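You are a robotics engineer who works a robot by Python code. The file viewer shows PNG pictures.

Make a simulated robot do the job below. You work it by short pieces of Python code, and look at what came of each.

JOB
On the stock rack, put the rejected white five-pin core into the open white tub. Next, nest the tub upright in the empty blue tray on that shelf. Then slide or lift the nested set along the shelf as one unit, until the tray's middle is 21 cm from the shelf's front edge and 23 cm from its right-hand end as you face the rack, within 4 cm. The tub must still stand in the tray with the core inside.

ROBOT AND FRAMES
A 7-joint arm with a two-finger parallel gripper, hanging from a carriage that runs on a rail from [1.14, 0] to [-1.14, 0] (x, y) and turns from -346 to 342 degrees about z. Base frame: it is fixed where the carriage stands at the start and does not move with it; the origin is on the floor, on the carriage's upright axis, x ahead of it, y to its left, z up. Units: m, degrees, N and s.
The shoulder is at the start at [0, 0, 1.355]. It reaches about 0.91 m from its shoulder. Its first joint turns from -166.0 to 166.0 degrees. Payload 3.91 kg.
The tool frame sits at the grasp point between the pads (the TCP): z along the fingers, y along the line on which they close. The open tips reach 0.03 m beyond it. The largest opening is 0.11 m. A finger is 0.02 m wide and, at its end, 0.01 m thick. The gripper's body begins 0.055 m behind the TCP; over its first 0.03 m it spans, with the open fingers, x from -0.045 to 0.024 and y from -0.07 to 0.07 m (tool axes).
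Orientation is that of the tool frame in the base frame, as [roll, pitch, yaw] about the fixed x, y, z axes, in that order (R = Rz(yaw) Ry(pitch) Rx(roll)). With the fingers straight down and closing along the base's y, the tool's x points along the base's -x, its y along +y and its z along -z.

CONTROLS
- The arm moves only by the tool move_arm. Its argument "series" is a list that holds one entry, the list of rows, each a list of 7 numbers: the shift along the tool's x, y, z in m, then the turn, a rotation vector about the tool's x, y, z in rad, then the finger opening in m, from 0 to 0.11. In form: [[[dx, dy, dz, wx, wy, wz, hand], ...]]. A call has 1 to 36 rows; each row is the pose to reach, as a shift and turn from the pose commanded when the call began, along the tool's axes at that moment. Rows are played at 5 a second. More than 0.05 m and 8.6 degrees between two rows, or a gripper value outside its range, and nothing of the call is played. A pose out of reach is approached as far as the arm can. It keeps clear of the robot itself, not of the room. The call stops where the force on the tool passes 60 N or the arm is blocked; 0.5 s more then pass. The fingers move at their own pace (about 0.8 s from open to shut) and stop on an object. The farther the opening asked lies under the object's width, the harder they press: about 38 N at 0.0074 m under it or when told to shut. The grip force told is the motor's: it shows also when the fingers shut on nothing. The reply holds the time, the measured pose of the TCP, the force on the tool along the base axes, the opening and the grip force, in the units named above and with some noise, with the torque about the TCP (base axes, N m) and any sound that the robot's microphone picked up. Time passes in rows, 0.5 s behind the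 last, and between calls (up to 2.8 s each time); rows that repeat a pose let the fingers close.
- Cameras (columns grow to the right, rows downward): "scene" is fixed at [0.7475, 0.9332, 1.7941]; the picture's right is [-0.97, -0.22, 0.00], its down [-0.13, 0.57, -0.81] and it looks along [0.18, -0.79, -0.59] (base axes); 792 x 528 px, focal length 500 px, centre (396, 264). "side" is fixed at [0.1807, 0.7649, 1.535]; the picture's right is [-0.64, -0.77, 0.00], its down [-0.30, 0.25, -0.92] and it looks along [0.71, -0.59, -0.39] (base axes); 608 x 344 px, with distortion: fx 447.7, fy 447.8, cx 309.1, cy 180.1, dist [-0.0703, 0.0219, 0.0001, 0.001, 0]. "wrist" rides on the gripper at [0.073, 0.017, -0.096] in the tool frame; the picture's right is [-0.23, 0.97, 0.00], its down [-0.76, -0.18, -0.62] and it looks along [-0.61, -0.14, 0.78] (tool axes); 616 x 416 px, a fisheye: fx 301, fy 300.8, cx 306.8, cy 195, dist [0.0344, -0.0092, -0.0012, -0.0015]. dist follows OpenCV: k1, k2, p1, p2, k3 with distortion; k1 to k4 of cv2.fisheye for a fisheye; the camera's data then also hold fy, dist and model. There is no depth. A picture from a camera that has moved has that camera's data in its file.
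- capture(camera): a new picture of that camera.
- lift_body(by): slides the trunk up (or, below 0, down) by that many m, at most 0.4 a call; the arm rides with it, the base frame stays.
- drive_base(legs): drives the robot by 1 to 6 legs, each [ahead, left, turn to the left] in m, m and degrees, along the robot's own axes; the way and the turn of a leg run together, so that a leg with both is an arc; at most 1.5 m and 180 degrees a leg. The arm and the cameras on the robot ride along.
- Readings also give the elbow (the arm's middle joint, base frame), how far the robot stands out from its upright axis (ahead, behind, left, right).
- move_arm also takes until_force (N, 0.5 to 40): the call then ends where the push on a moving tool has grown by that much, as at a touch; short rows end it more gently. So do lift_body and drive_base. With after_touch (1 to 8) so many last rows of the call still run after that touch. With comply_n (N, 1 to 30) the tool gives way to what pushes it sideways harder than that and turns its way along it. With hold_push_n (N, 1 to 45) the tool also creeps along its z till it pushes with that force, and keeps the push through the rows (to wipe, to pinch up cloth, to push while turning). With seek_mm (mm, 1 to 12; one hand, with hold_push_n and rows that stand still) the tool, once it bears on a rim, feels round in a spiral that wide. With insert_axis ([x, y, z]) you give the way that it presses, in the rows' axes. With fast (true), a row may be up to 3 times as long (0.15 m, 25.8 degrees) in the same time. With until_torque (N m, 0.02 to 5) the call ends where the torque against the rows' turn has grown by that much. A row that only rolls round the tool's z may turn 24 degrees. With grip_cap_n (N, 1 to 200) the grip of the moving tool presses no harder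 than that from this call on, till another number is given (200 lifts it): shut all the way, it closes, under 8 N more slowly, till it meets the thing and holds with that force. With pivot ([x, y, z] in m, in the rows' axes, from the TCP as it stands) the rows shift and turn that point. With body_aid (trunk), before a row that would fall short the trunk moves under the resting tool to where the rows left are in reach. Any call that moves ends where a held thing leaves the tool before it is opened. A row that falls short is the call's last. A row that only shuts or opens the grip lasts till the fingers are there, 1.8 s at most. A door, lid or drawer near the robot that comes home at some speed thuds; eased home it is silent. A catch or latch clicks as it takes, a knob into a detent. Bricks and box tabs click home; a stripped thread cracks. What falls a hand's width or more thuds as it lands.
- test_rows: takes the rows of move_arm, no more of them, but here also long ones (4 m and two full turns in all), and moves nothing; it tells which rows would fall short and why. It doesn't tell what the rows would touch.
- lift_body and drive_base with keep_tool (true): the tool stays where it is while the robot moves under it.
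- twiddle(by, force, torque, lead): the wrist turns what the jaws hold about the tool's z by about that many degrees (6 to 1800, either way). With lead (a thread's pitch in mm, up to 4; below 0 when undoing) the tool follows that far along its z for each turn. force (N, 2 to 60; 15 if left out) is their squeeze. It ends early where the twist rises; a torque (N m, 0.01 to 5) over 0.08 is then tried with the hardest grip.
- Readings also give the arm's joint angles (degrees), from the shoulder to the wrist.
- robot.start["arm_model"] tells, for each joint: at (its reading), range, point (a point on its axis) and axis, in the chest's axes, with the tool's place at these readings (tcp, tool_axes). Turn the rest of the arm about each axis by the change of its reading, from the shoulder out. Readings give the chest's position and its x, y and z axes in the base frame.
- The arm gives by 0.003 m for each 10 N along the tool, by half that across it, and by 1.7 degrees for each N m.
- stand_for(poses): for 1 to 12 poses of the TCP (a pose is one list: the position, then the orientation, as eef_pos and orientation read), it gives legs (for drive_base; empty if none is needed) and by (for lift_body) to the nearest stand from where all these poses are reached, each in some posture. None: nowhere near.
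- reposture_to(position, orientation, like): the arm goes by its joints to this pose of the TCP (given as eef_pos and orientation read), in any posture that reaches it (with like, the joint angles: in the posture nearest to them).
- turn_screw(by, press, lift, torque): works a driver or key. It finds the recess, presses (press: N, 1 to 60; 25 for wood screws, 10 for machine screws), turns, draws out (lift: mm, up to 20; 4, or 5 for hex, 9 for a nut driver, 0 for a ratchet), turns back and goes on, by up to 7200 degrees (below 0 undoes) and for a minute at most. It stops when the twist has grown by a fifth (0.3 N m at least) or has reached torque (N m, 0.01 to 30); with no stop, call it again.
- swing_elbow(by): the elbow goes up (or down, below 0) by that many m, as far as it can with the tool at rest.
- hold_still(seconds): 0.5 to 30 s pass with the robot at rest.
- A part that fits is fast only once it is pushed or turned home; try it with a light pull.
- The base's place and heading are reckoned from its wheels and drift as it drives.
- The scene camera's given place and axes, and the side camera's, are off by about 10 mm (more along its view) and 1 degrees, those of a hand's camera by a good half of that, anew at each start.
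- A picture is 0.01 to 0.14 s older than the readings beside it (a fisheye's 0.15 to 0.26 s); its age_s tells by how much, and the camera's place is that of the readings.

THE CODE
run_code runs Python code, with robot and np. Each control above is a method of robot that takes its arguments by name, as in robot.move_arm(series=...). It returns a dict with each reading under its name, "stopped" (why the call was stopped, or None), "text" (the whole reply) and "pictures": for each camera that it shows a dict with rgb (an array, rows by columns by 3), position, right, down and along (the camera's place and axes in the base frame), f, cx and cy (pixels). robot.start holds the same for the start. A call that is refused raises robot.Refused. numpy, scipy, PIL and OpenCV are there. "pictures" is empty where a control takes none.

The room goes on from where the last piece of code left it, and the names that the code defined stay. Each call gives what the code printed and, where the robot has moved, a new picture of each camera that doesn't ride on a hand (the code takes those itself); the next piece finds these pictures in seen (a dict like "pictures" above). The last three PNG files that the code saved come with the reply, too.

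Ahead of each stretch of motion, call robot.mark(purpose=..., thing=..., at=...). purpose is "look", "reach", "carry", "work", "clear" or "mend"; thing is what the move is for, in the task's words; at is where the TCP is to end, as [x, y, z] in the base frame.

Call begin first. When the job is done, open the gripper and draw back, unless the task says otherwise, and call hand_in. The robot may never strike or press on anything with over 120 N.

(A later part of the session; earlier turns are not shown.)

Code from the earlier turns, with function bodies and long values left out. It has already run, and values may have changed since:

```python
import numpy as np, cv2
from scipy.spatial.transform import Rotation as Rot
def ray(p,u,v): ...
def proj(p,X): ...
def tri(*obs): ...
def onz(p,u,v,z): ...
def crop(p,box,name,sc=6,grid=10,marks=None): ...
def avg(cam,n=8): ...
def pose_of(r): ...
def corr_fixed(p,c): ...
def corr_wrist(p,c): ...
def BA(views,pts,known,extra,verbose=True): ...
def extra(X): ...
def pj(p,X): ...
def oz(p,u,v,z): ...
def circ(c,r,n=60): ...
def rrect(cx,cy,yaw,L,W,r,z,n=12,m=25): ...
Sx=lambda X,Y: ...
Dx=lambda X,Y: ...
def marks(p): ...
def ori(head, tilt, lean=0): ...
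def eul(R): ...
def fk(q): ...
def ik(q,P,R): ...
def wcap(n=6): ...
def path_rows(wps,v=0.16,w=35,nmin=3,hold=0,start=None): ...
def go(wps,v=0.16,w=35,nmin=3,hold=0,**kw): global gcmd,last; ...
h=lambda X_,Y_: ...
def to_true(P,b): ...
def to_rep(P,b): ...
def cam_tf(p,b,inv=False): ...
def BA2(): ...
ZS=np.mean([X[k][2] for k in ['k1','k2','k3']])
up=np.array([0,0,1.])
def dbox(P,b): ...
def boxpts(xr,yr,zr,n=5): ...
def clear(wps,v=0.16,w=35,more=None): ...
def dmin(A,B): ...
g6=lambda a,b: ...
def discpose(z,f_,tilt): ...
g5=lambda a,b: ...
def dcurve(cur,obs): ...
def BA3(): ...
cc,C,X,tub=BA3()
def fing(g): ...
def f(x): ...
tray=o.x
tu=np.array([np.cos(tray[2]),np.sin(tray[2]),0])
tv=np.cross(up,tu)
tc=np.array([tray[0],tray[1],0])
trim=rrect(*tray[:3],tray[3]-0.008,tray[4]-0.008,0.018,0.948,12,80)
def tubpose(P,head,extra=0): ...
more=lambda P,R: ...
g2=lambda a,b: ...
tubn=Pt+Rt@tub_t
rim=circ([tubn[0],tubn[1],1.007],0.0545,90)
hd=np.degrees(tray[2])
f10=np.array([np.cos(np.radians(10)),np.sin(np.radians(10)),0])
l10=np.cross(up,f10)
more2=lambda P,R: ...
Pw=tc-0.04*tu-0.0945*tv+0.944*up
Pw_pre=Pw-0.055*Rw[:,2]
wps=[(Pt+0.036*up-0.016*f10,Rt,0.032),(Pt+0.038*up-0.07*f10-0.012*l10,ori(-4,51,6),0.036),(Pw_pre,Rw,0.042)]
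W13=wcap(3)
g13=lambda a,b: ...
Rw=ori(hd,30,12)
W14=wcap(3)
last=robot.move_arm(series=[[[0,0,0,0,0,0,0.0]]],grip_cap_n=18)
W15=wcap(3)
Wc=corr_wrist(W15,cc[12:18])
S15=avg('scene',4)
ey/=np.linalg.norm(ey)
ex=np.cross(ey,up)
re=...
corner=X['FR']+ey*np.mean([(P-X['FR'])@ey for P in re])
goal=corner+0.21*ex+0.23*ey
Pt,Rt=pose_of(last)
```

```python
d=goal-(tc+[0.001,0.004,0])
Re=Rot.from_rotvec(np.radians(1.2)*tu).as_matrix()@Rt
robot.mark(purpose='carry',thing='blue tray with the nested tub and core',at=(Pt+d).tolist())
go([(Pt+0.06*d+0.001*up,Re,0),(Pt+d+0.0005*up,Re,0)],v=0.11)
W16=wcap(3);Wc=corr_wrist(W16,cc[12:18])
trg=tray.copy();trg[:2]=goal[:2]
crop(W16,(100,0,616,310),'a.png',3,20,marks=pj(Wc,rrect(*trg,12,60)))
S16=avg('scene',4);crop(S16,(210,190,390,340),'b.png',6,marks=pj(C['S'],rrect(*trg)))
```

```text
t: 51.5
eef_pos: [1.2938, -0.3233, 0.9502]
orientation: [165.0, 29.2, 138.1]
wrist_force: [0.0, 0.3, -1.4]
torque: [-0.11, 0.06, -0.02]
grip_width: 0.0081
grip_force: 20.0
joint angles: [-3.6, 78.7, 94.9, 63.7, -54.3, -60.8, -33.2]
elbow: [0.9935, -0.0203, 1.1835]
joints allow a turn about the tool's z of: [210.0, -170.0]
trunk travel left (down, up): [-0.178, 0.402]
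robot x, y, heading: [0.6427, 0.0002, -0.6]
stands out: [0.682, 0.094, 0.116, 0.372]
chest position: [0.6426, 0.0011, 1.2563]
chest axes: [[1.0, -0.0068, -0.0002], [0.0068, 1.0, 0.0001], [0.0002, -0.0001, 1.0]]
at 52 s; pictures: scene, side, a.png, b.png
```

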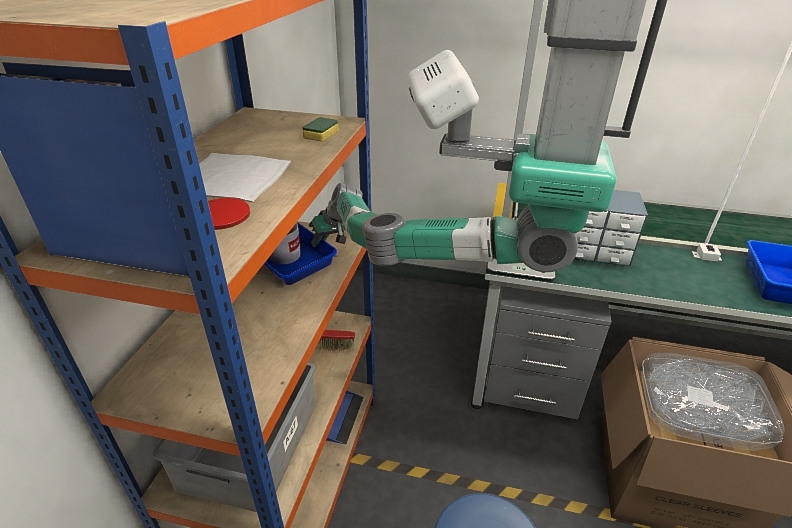

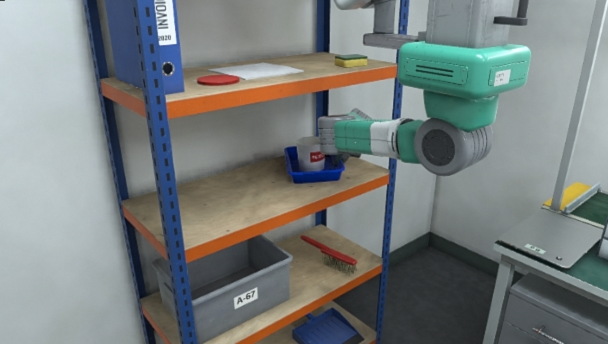

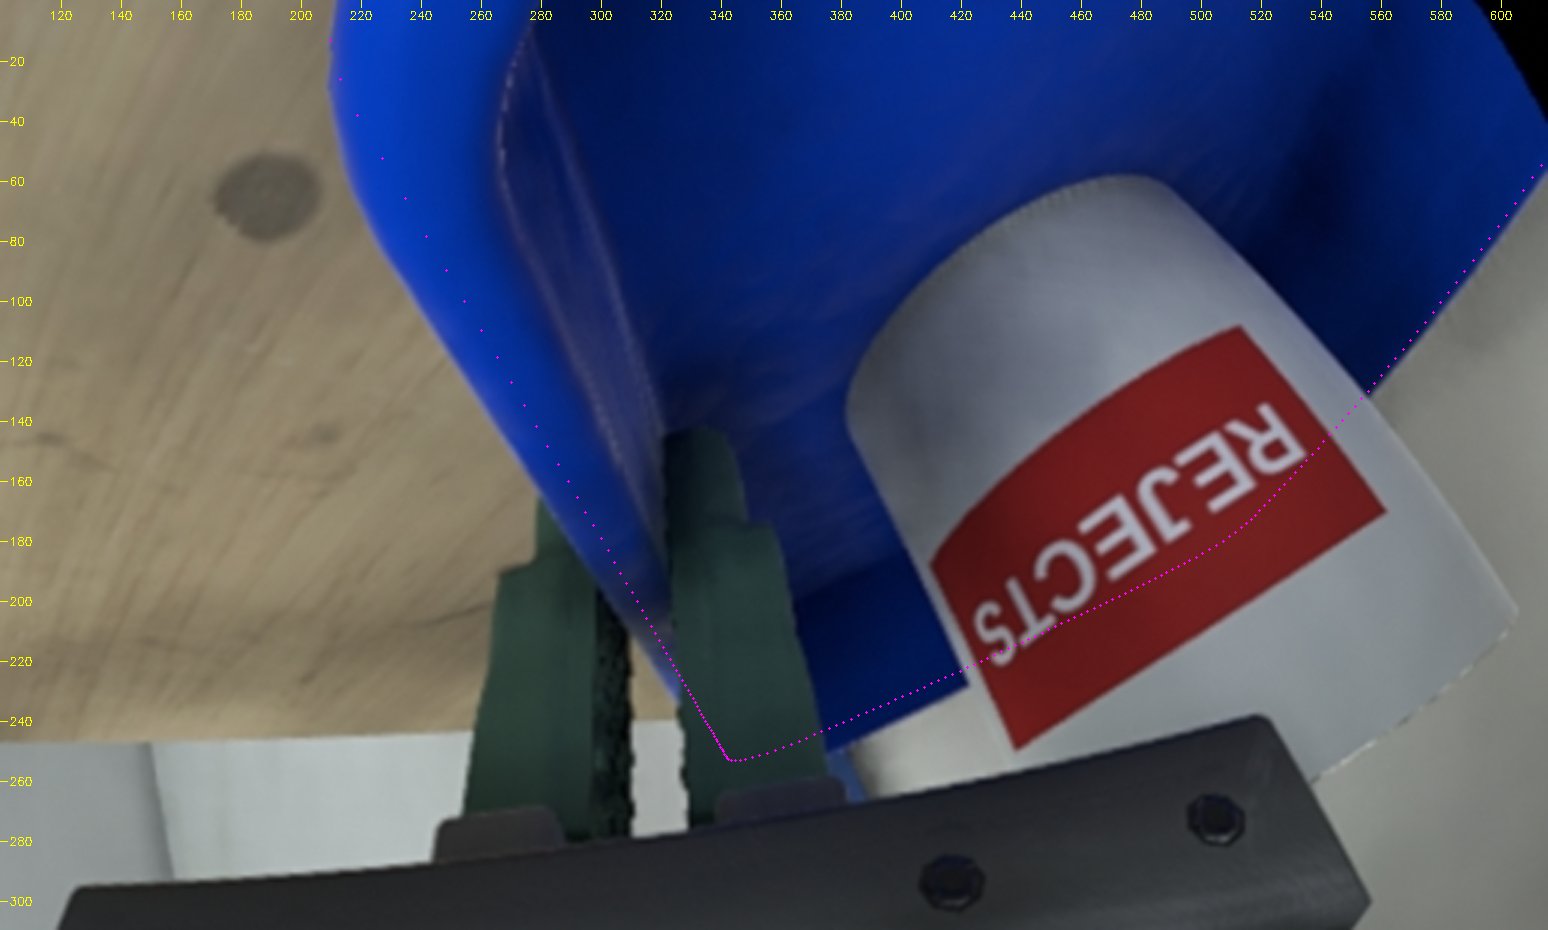

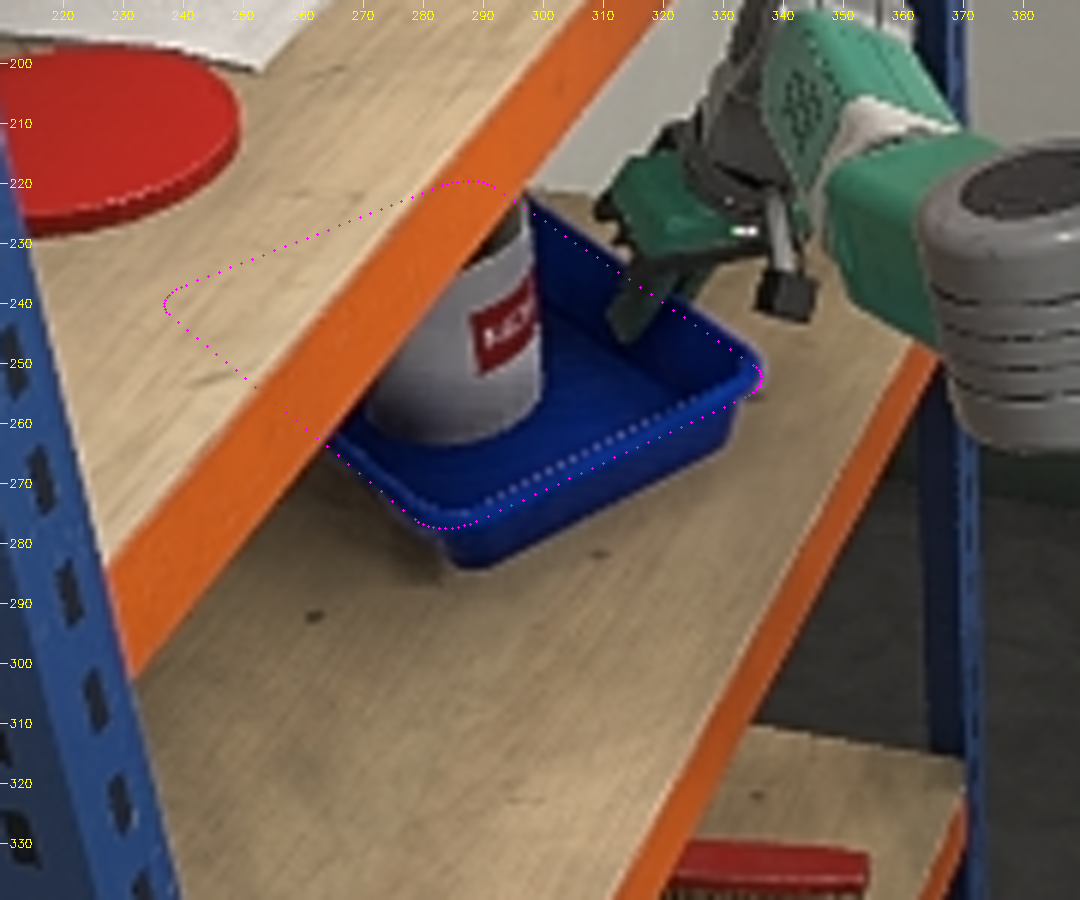

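```python
Pt,Rt=pose_of(last)
go([(Pt-0.0055*up,Rt,0)],v=0.015,nmin=3)
Pt,Rt=pose_of(last)
Pend=np.array([1.09,-0.30,1.04])
robot.mark(purpose='clear',thing='blue tray',at=Pend.tolist())
last=robot.move_arm(series=[[[0,0,0,0,0,0,0.038]]]);gcmd=0.038;print(last['text'])
Pt,Rt=pose_of(last)
rim=circ([tubn[0]+d[0],tubn[1]+d[1],1.007],0.0545,90);trim=trim+(goal-tc)
wps=[(Pt-0.058*Rt[:,2],Rt,0.042),(Pend,ori(-25,35,4),0.06)]
clear(wps,v=0.12,more=more2)
go(wps,v=0.12)
W17=wcap(4);Wc=corr_wrist(W17,cc[12:18]);S17=avg('scene');D17=avg('side')
crop(W17,(0,0,616,310),'a.png',2,20,marks=pj(Wc,rrect(*trg,12,60)))
crop(S17,(210,190,390,340),'b.png',6,marks=pj(C['S'],rrect(*trg)))
crop(D17,(260,115,400,215),'c.png',8,marks=pj(C['D'],rrect(*trg)))
```

```text
t: 52.7
eef_pos: [1.2932, -0.3234, 0.9465]
orientation: [164.3, 29.3, 137.9]
wrist_force: [-0.8, -0.6, 0.0]
torque: [0.17, -0.11, 0.01]
grip_width: 0.0081
grip_force: 19.9
joint angles: [-3.2, 78.3, 95.1, 63.1, -53.6, -60.5, -33.3]
elbow: [0.9913, -0.0209, 1.1812]
joints allow a turn about the tool's z of: [210.0, -170.0]
trunk travel left (down, up): [-0.178, 0.402]
robot x, y, heading: [0.6427, 0.0002, -0.6]
stands out: [0.684, 0.094, 0.116, 0.372]
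chest position: [0.6427, 0.001, 1.2563]
chest axes: [[1.0, -0.0068, 0.0], [0.0068, 1.0, 0.0], [0.0, 0.0, 1.0]]
t: 53.2
eef_pos: [1.2933, -0.3234, 0.9466]
orientation: [164.8, 29.0, 138.1]
wrist_force: [-1.1, -1.2, -0.3]
mean force: [-0.38, -0.47, -0.02]
torque: [0.0, 0.01, 0.02]
grip_width: 0.0385
grip_force: 0.1
joint angles: [-3.1, 78.3, 94.9, 62.8, -54.1, -60.6, -32.8]
elbow: [0.9923, -0.0208, 1.1792]
joints allow a turn about the tool's z of: [210.0, -170.0]
trunk travel left (down, up): [-0.178, 0.402]
robot x, y, heading: [0.6427, 0.0002, -0.6]
stands out: [0.692, 0.094, 0.116, 0.372]
chest position: [0.6427, 0.001, 1.2563]
chest axes: [[1.0, -0.0067, 0.0], [0.0067, 1.0, 0.0], [0.0, 0.0, 1.0]]
[ 1.291 -0.323  0.951] wrist {'upper': 0.132, 'postL': 0.659, 'postR': 0.16} body 0.076 (0.047, 0.031, 0.038)
[ 1.285 -0.321  0.965] wrist {'upper': 0.118, 'postL': 0.657, 'postR': 0.162} body 0.076 (0.045, 0.044, 0.053)
[ 1.274 -0.319  0.985] wrist {'upper': 0.098, 'postL': 0.655, 'postR': 0.165} body 0.077 (0.046, 0.067, 0.074)
[ 1.26  -0.316  0.998] wrist {'upper': 0.087, 'postL': 0.652, 'postR': 0.168} body 0.079 (0.054, 0.086, 0.088)
[ 1.244 -0.314  1.007] wrist {'upper': 0.083, 'postL': 0.65, 'postR': 0.173} body 0.081 (0.065, 0.103, 0.098)
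[ 1.227 -0.311  1.015] wrist {'upper': 0.085, 'postL': 0.648, 'postR': 0.18} body 0.084 (0.08, 0.122, 0.11)
[ 1.208 -0.309  1.022] wrist {'upper': 0.093, 'postL': 0.646, 'postR': 0.19} body 0.087 (0.099, 0.141, 0.122)
[ 1.187 -0.307  1.028] wrist {'upper': 0.107, 'postL': 0.644, 'postR': 0.203} body 0.094 (0.119, 0.162, 0.135)
[ 1.164 -0.305  1.034] wrist {'upper': 0.125, 'postL': 0.644, 'postR': 0.218} body 0.104 (0.142, 0.185, 0.149)
[ 1.139 -0.303  1.037] wrist {'upper': 0.148, 'postL': 0.644, 'postR': 0.236} body 0.108 (0.167, 0.208, 0.165)
[ 1.113 -0.301  1.039] wrist {'upper': 0.174, 'postL': 0.646, 'postR': 0.257} body 0.12 (0.194, 0.234, 0.181)
[ 1.096 -0.3    1.04 ] wrist {'upper': 0.191, 'postL': 0.648, 'postR': 0.271} body 0.131 (0.211, 0.25, 0.19)
[ 1.09 -0.3   1.04] wrist {'upper': 0.197, 'postL': 0.649, 'postR': 0.276} body 0.136 (0.217, 0.256, 0.194)
every row is in reach
t: 56.3
eef_pos: [1.0905, -0.3001, 1.0384]
orientation: [175.5, 35.1, 152.8]
wrist_force: [0.4, -1.1, -1.2]
torque: [0.03, 0.02, 0.0]
grip_width: 0.058
grip_force: 0.0
joint angles: [-20.5, 81.3, 92.5, 117.3, -46.5, -84.3, -72.5]
elbow: [0.9841, 0.0874, 1.2037]
joints allow a turn about the tool's z of: [160.0, -160.0]
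trunk travel left (down, up): [-0.178, 0.402]
robot x, y, heading: [0.6427, 0.0002, -0.6]
stands out: [0.489, 0.094, 0.144, 0.347]
chest position: [0.6427, 0.0011, 1.2561]
chest axes: [[1.0, -0.0067, 0.0], [0.0067, 1.0, 0.0001], [0.0, -0.0001, 1.0]]
at 56 s; pictures: scene, side, a.png, b.png, c.png
```

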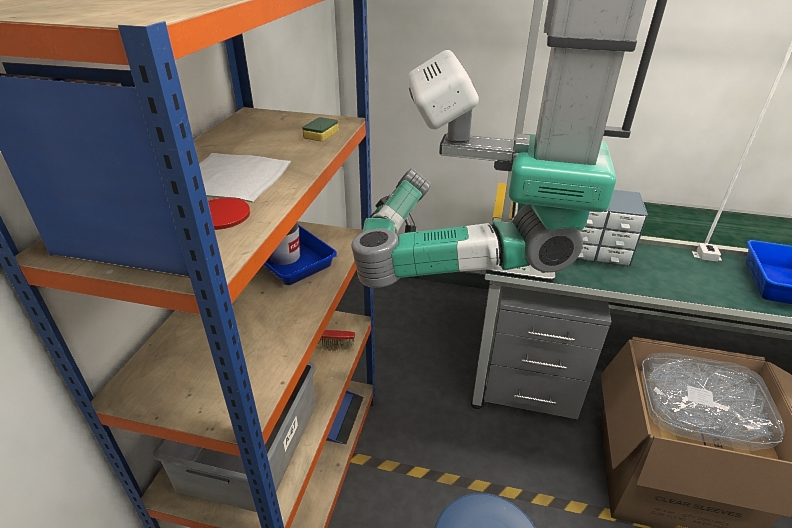

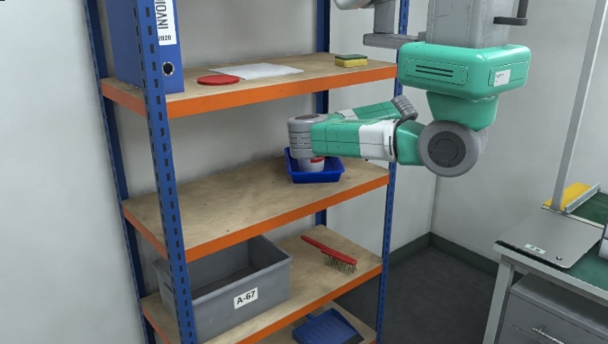

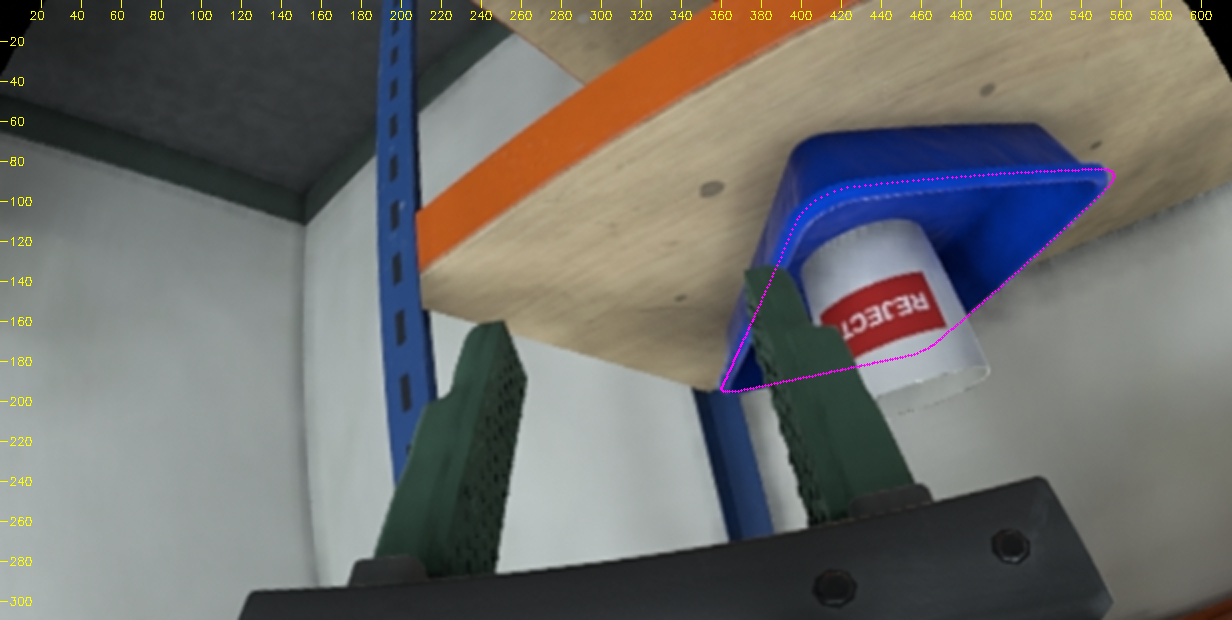

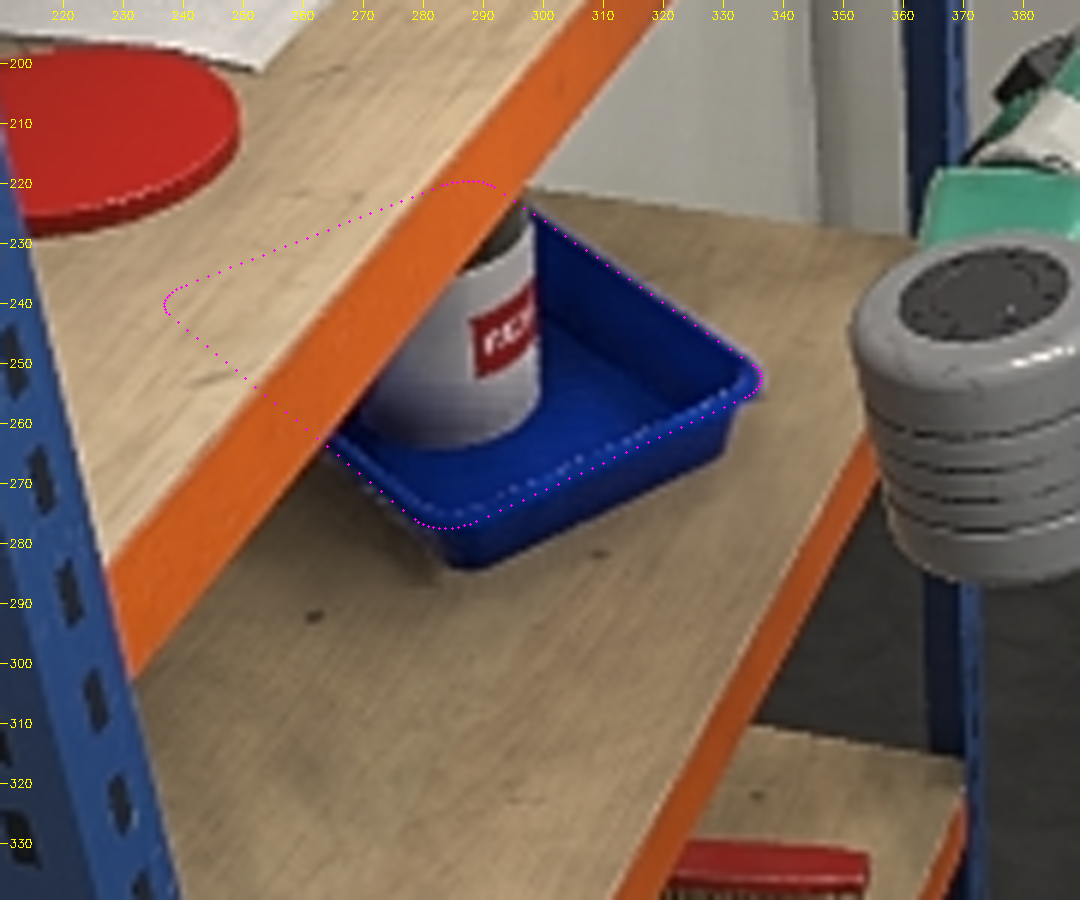

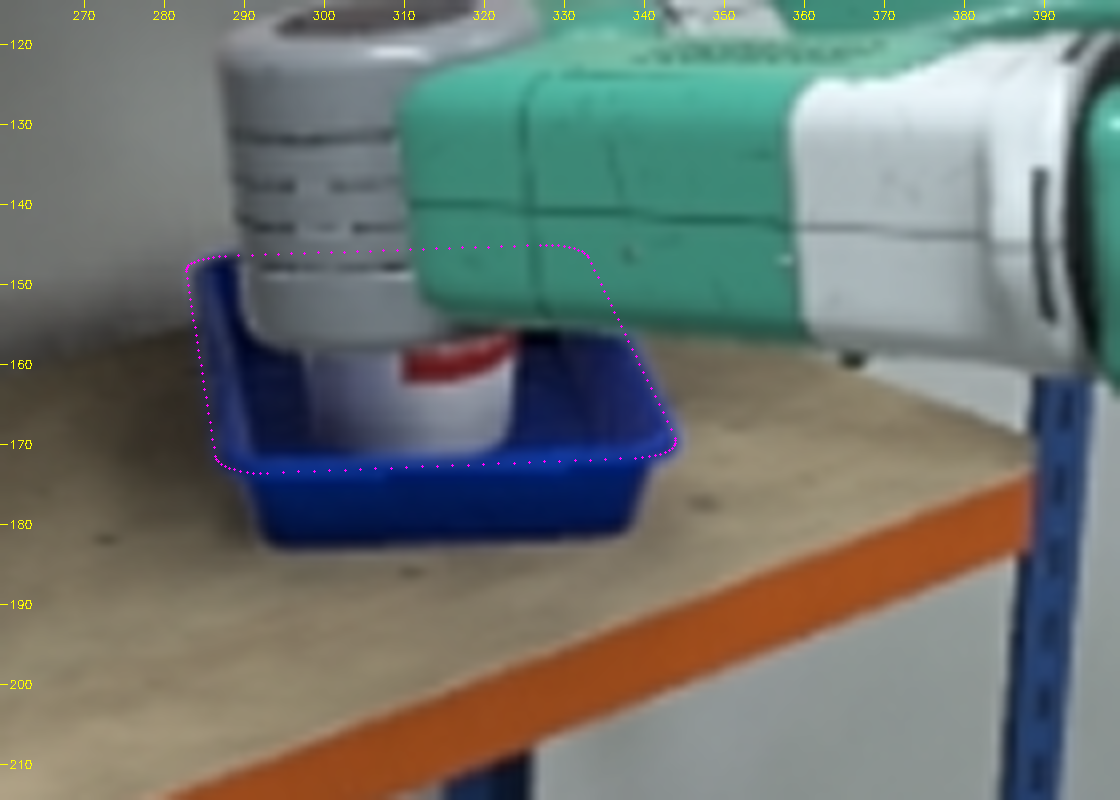

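Request:
hand_in()

```text
Handed in.
```

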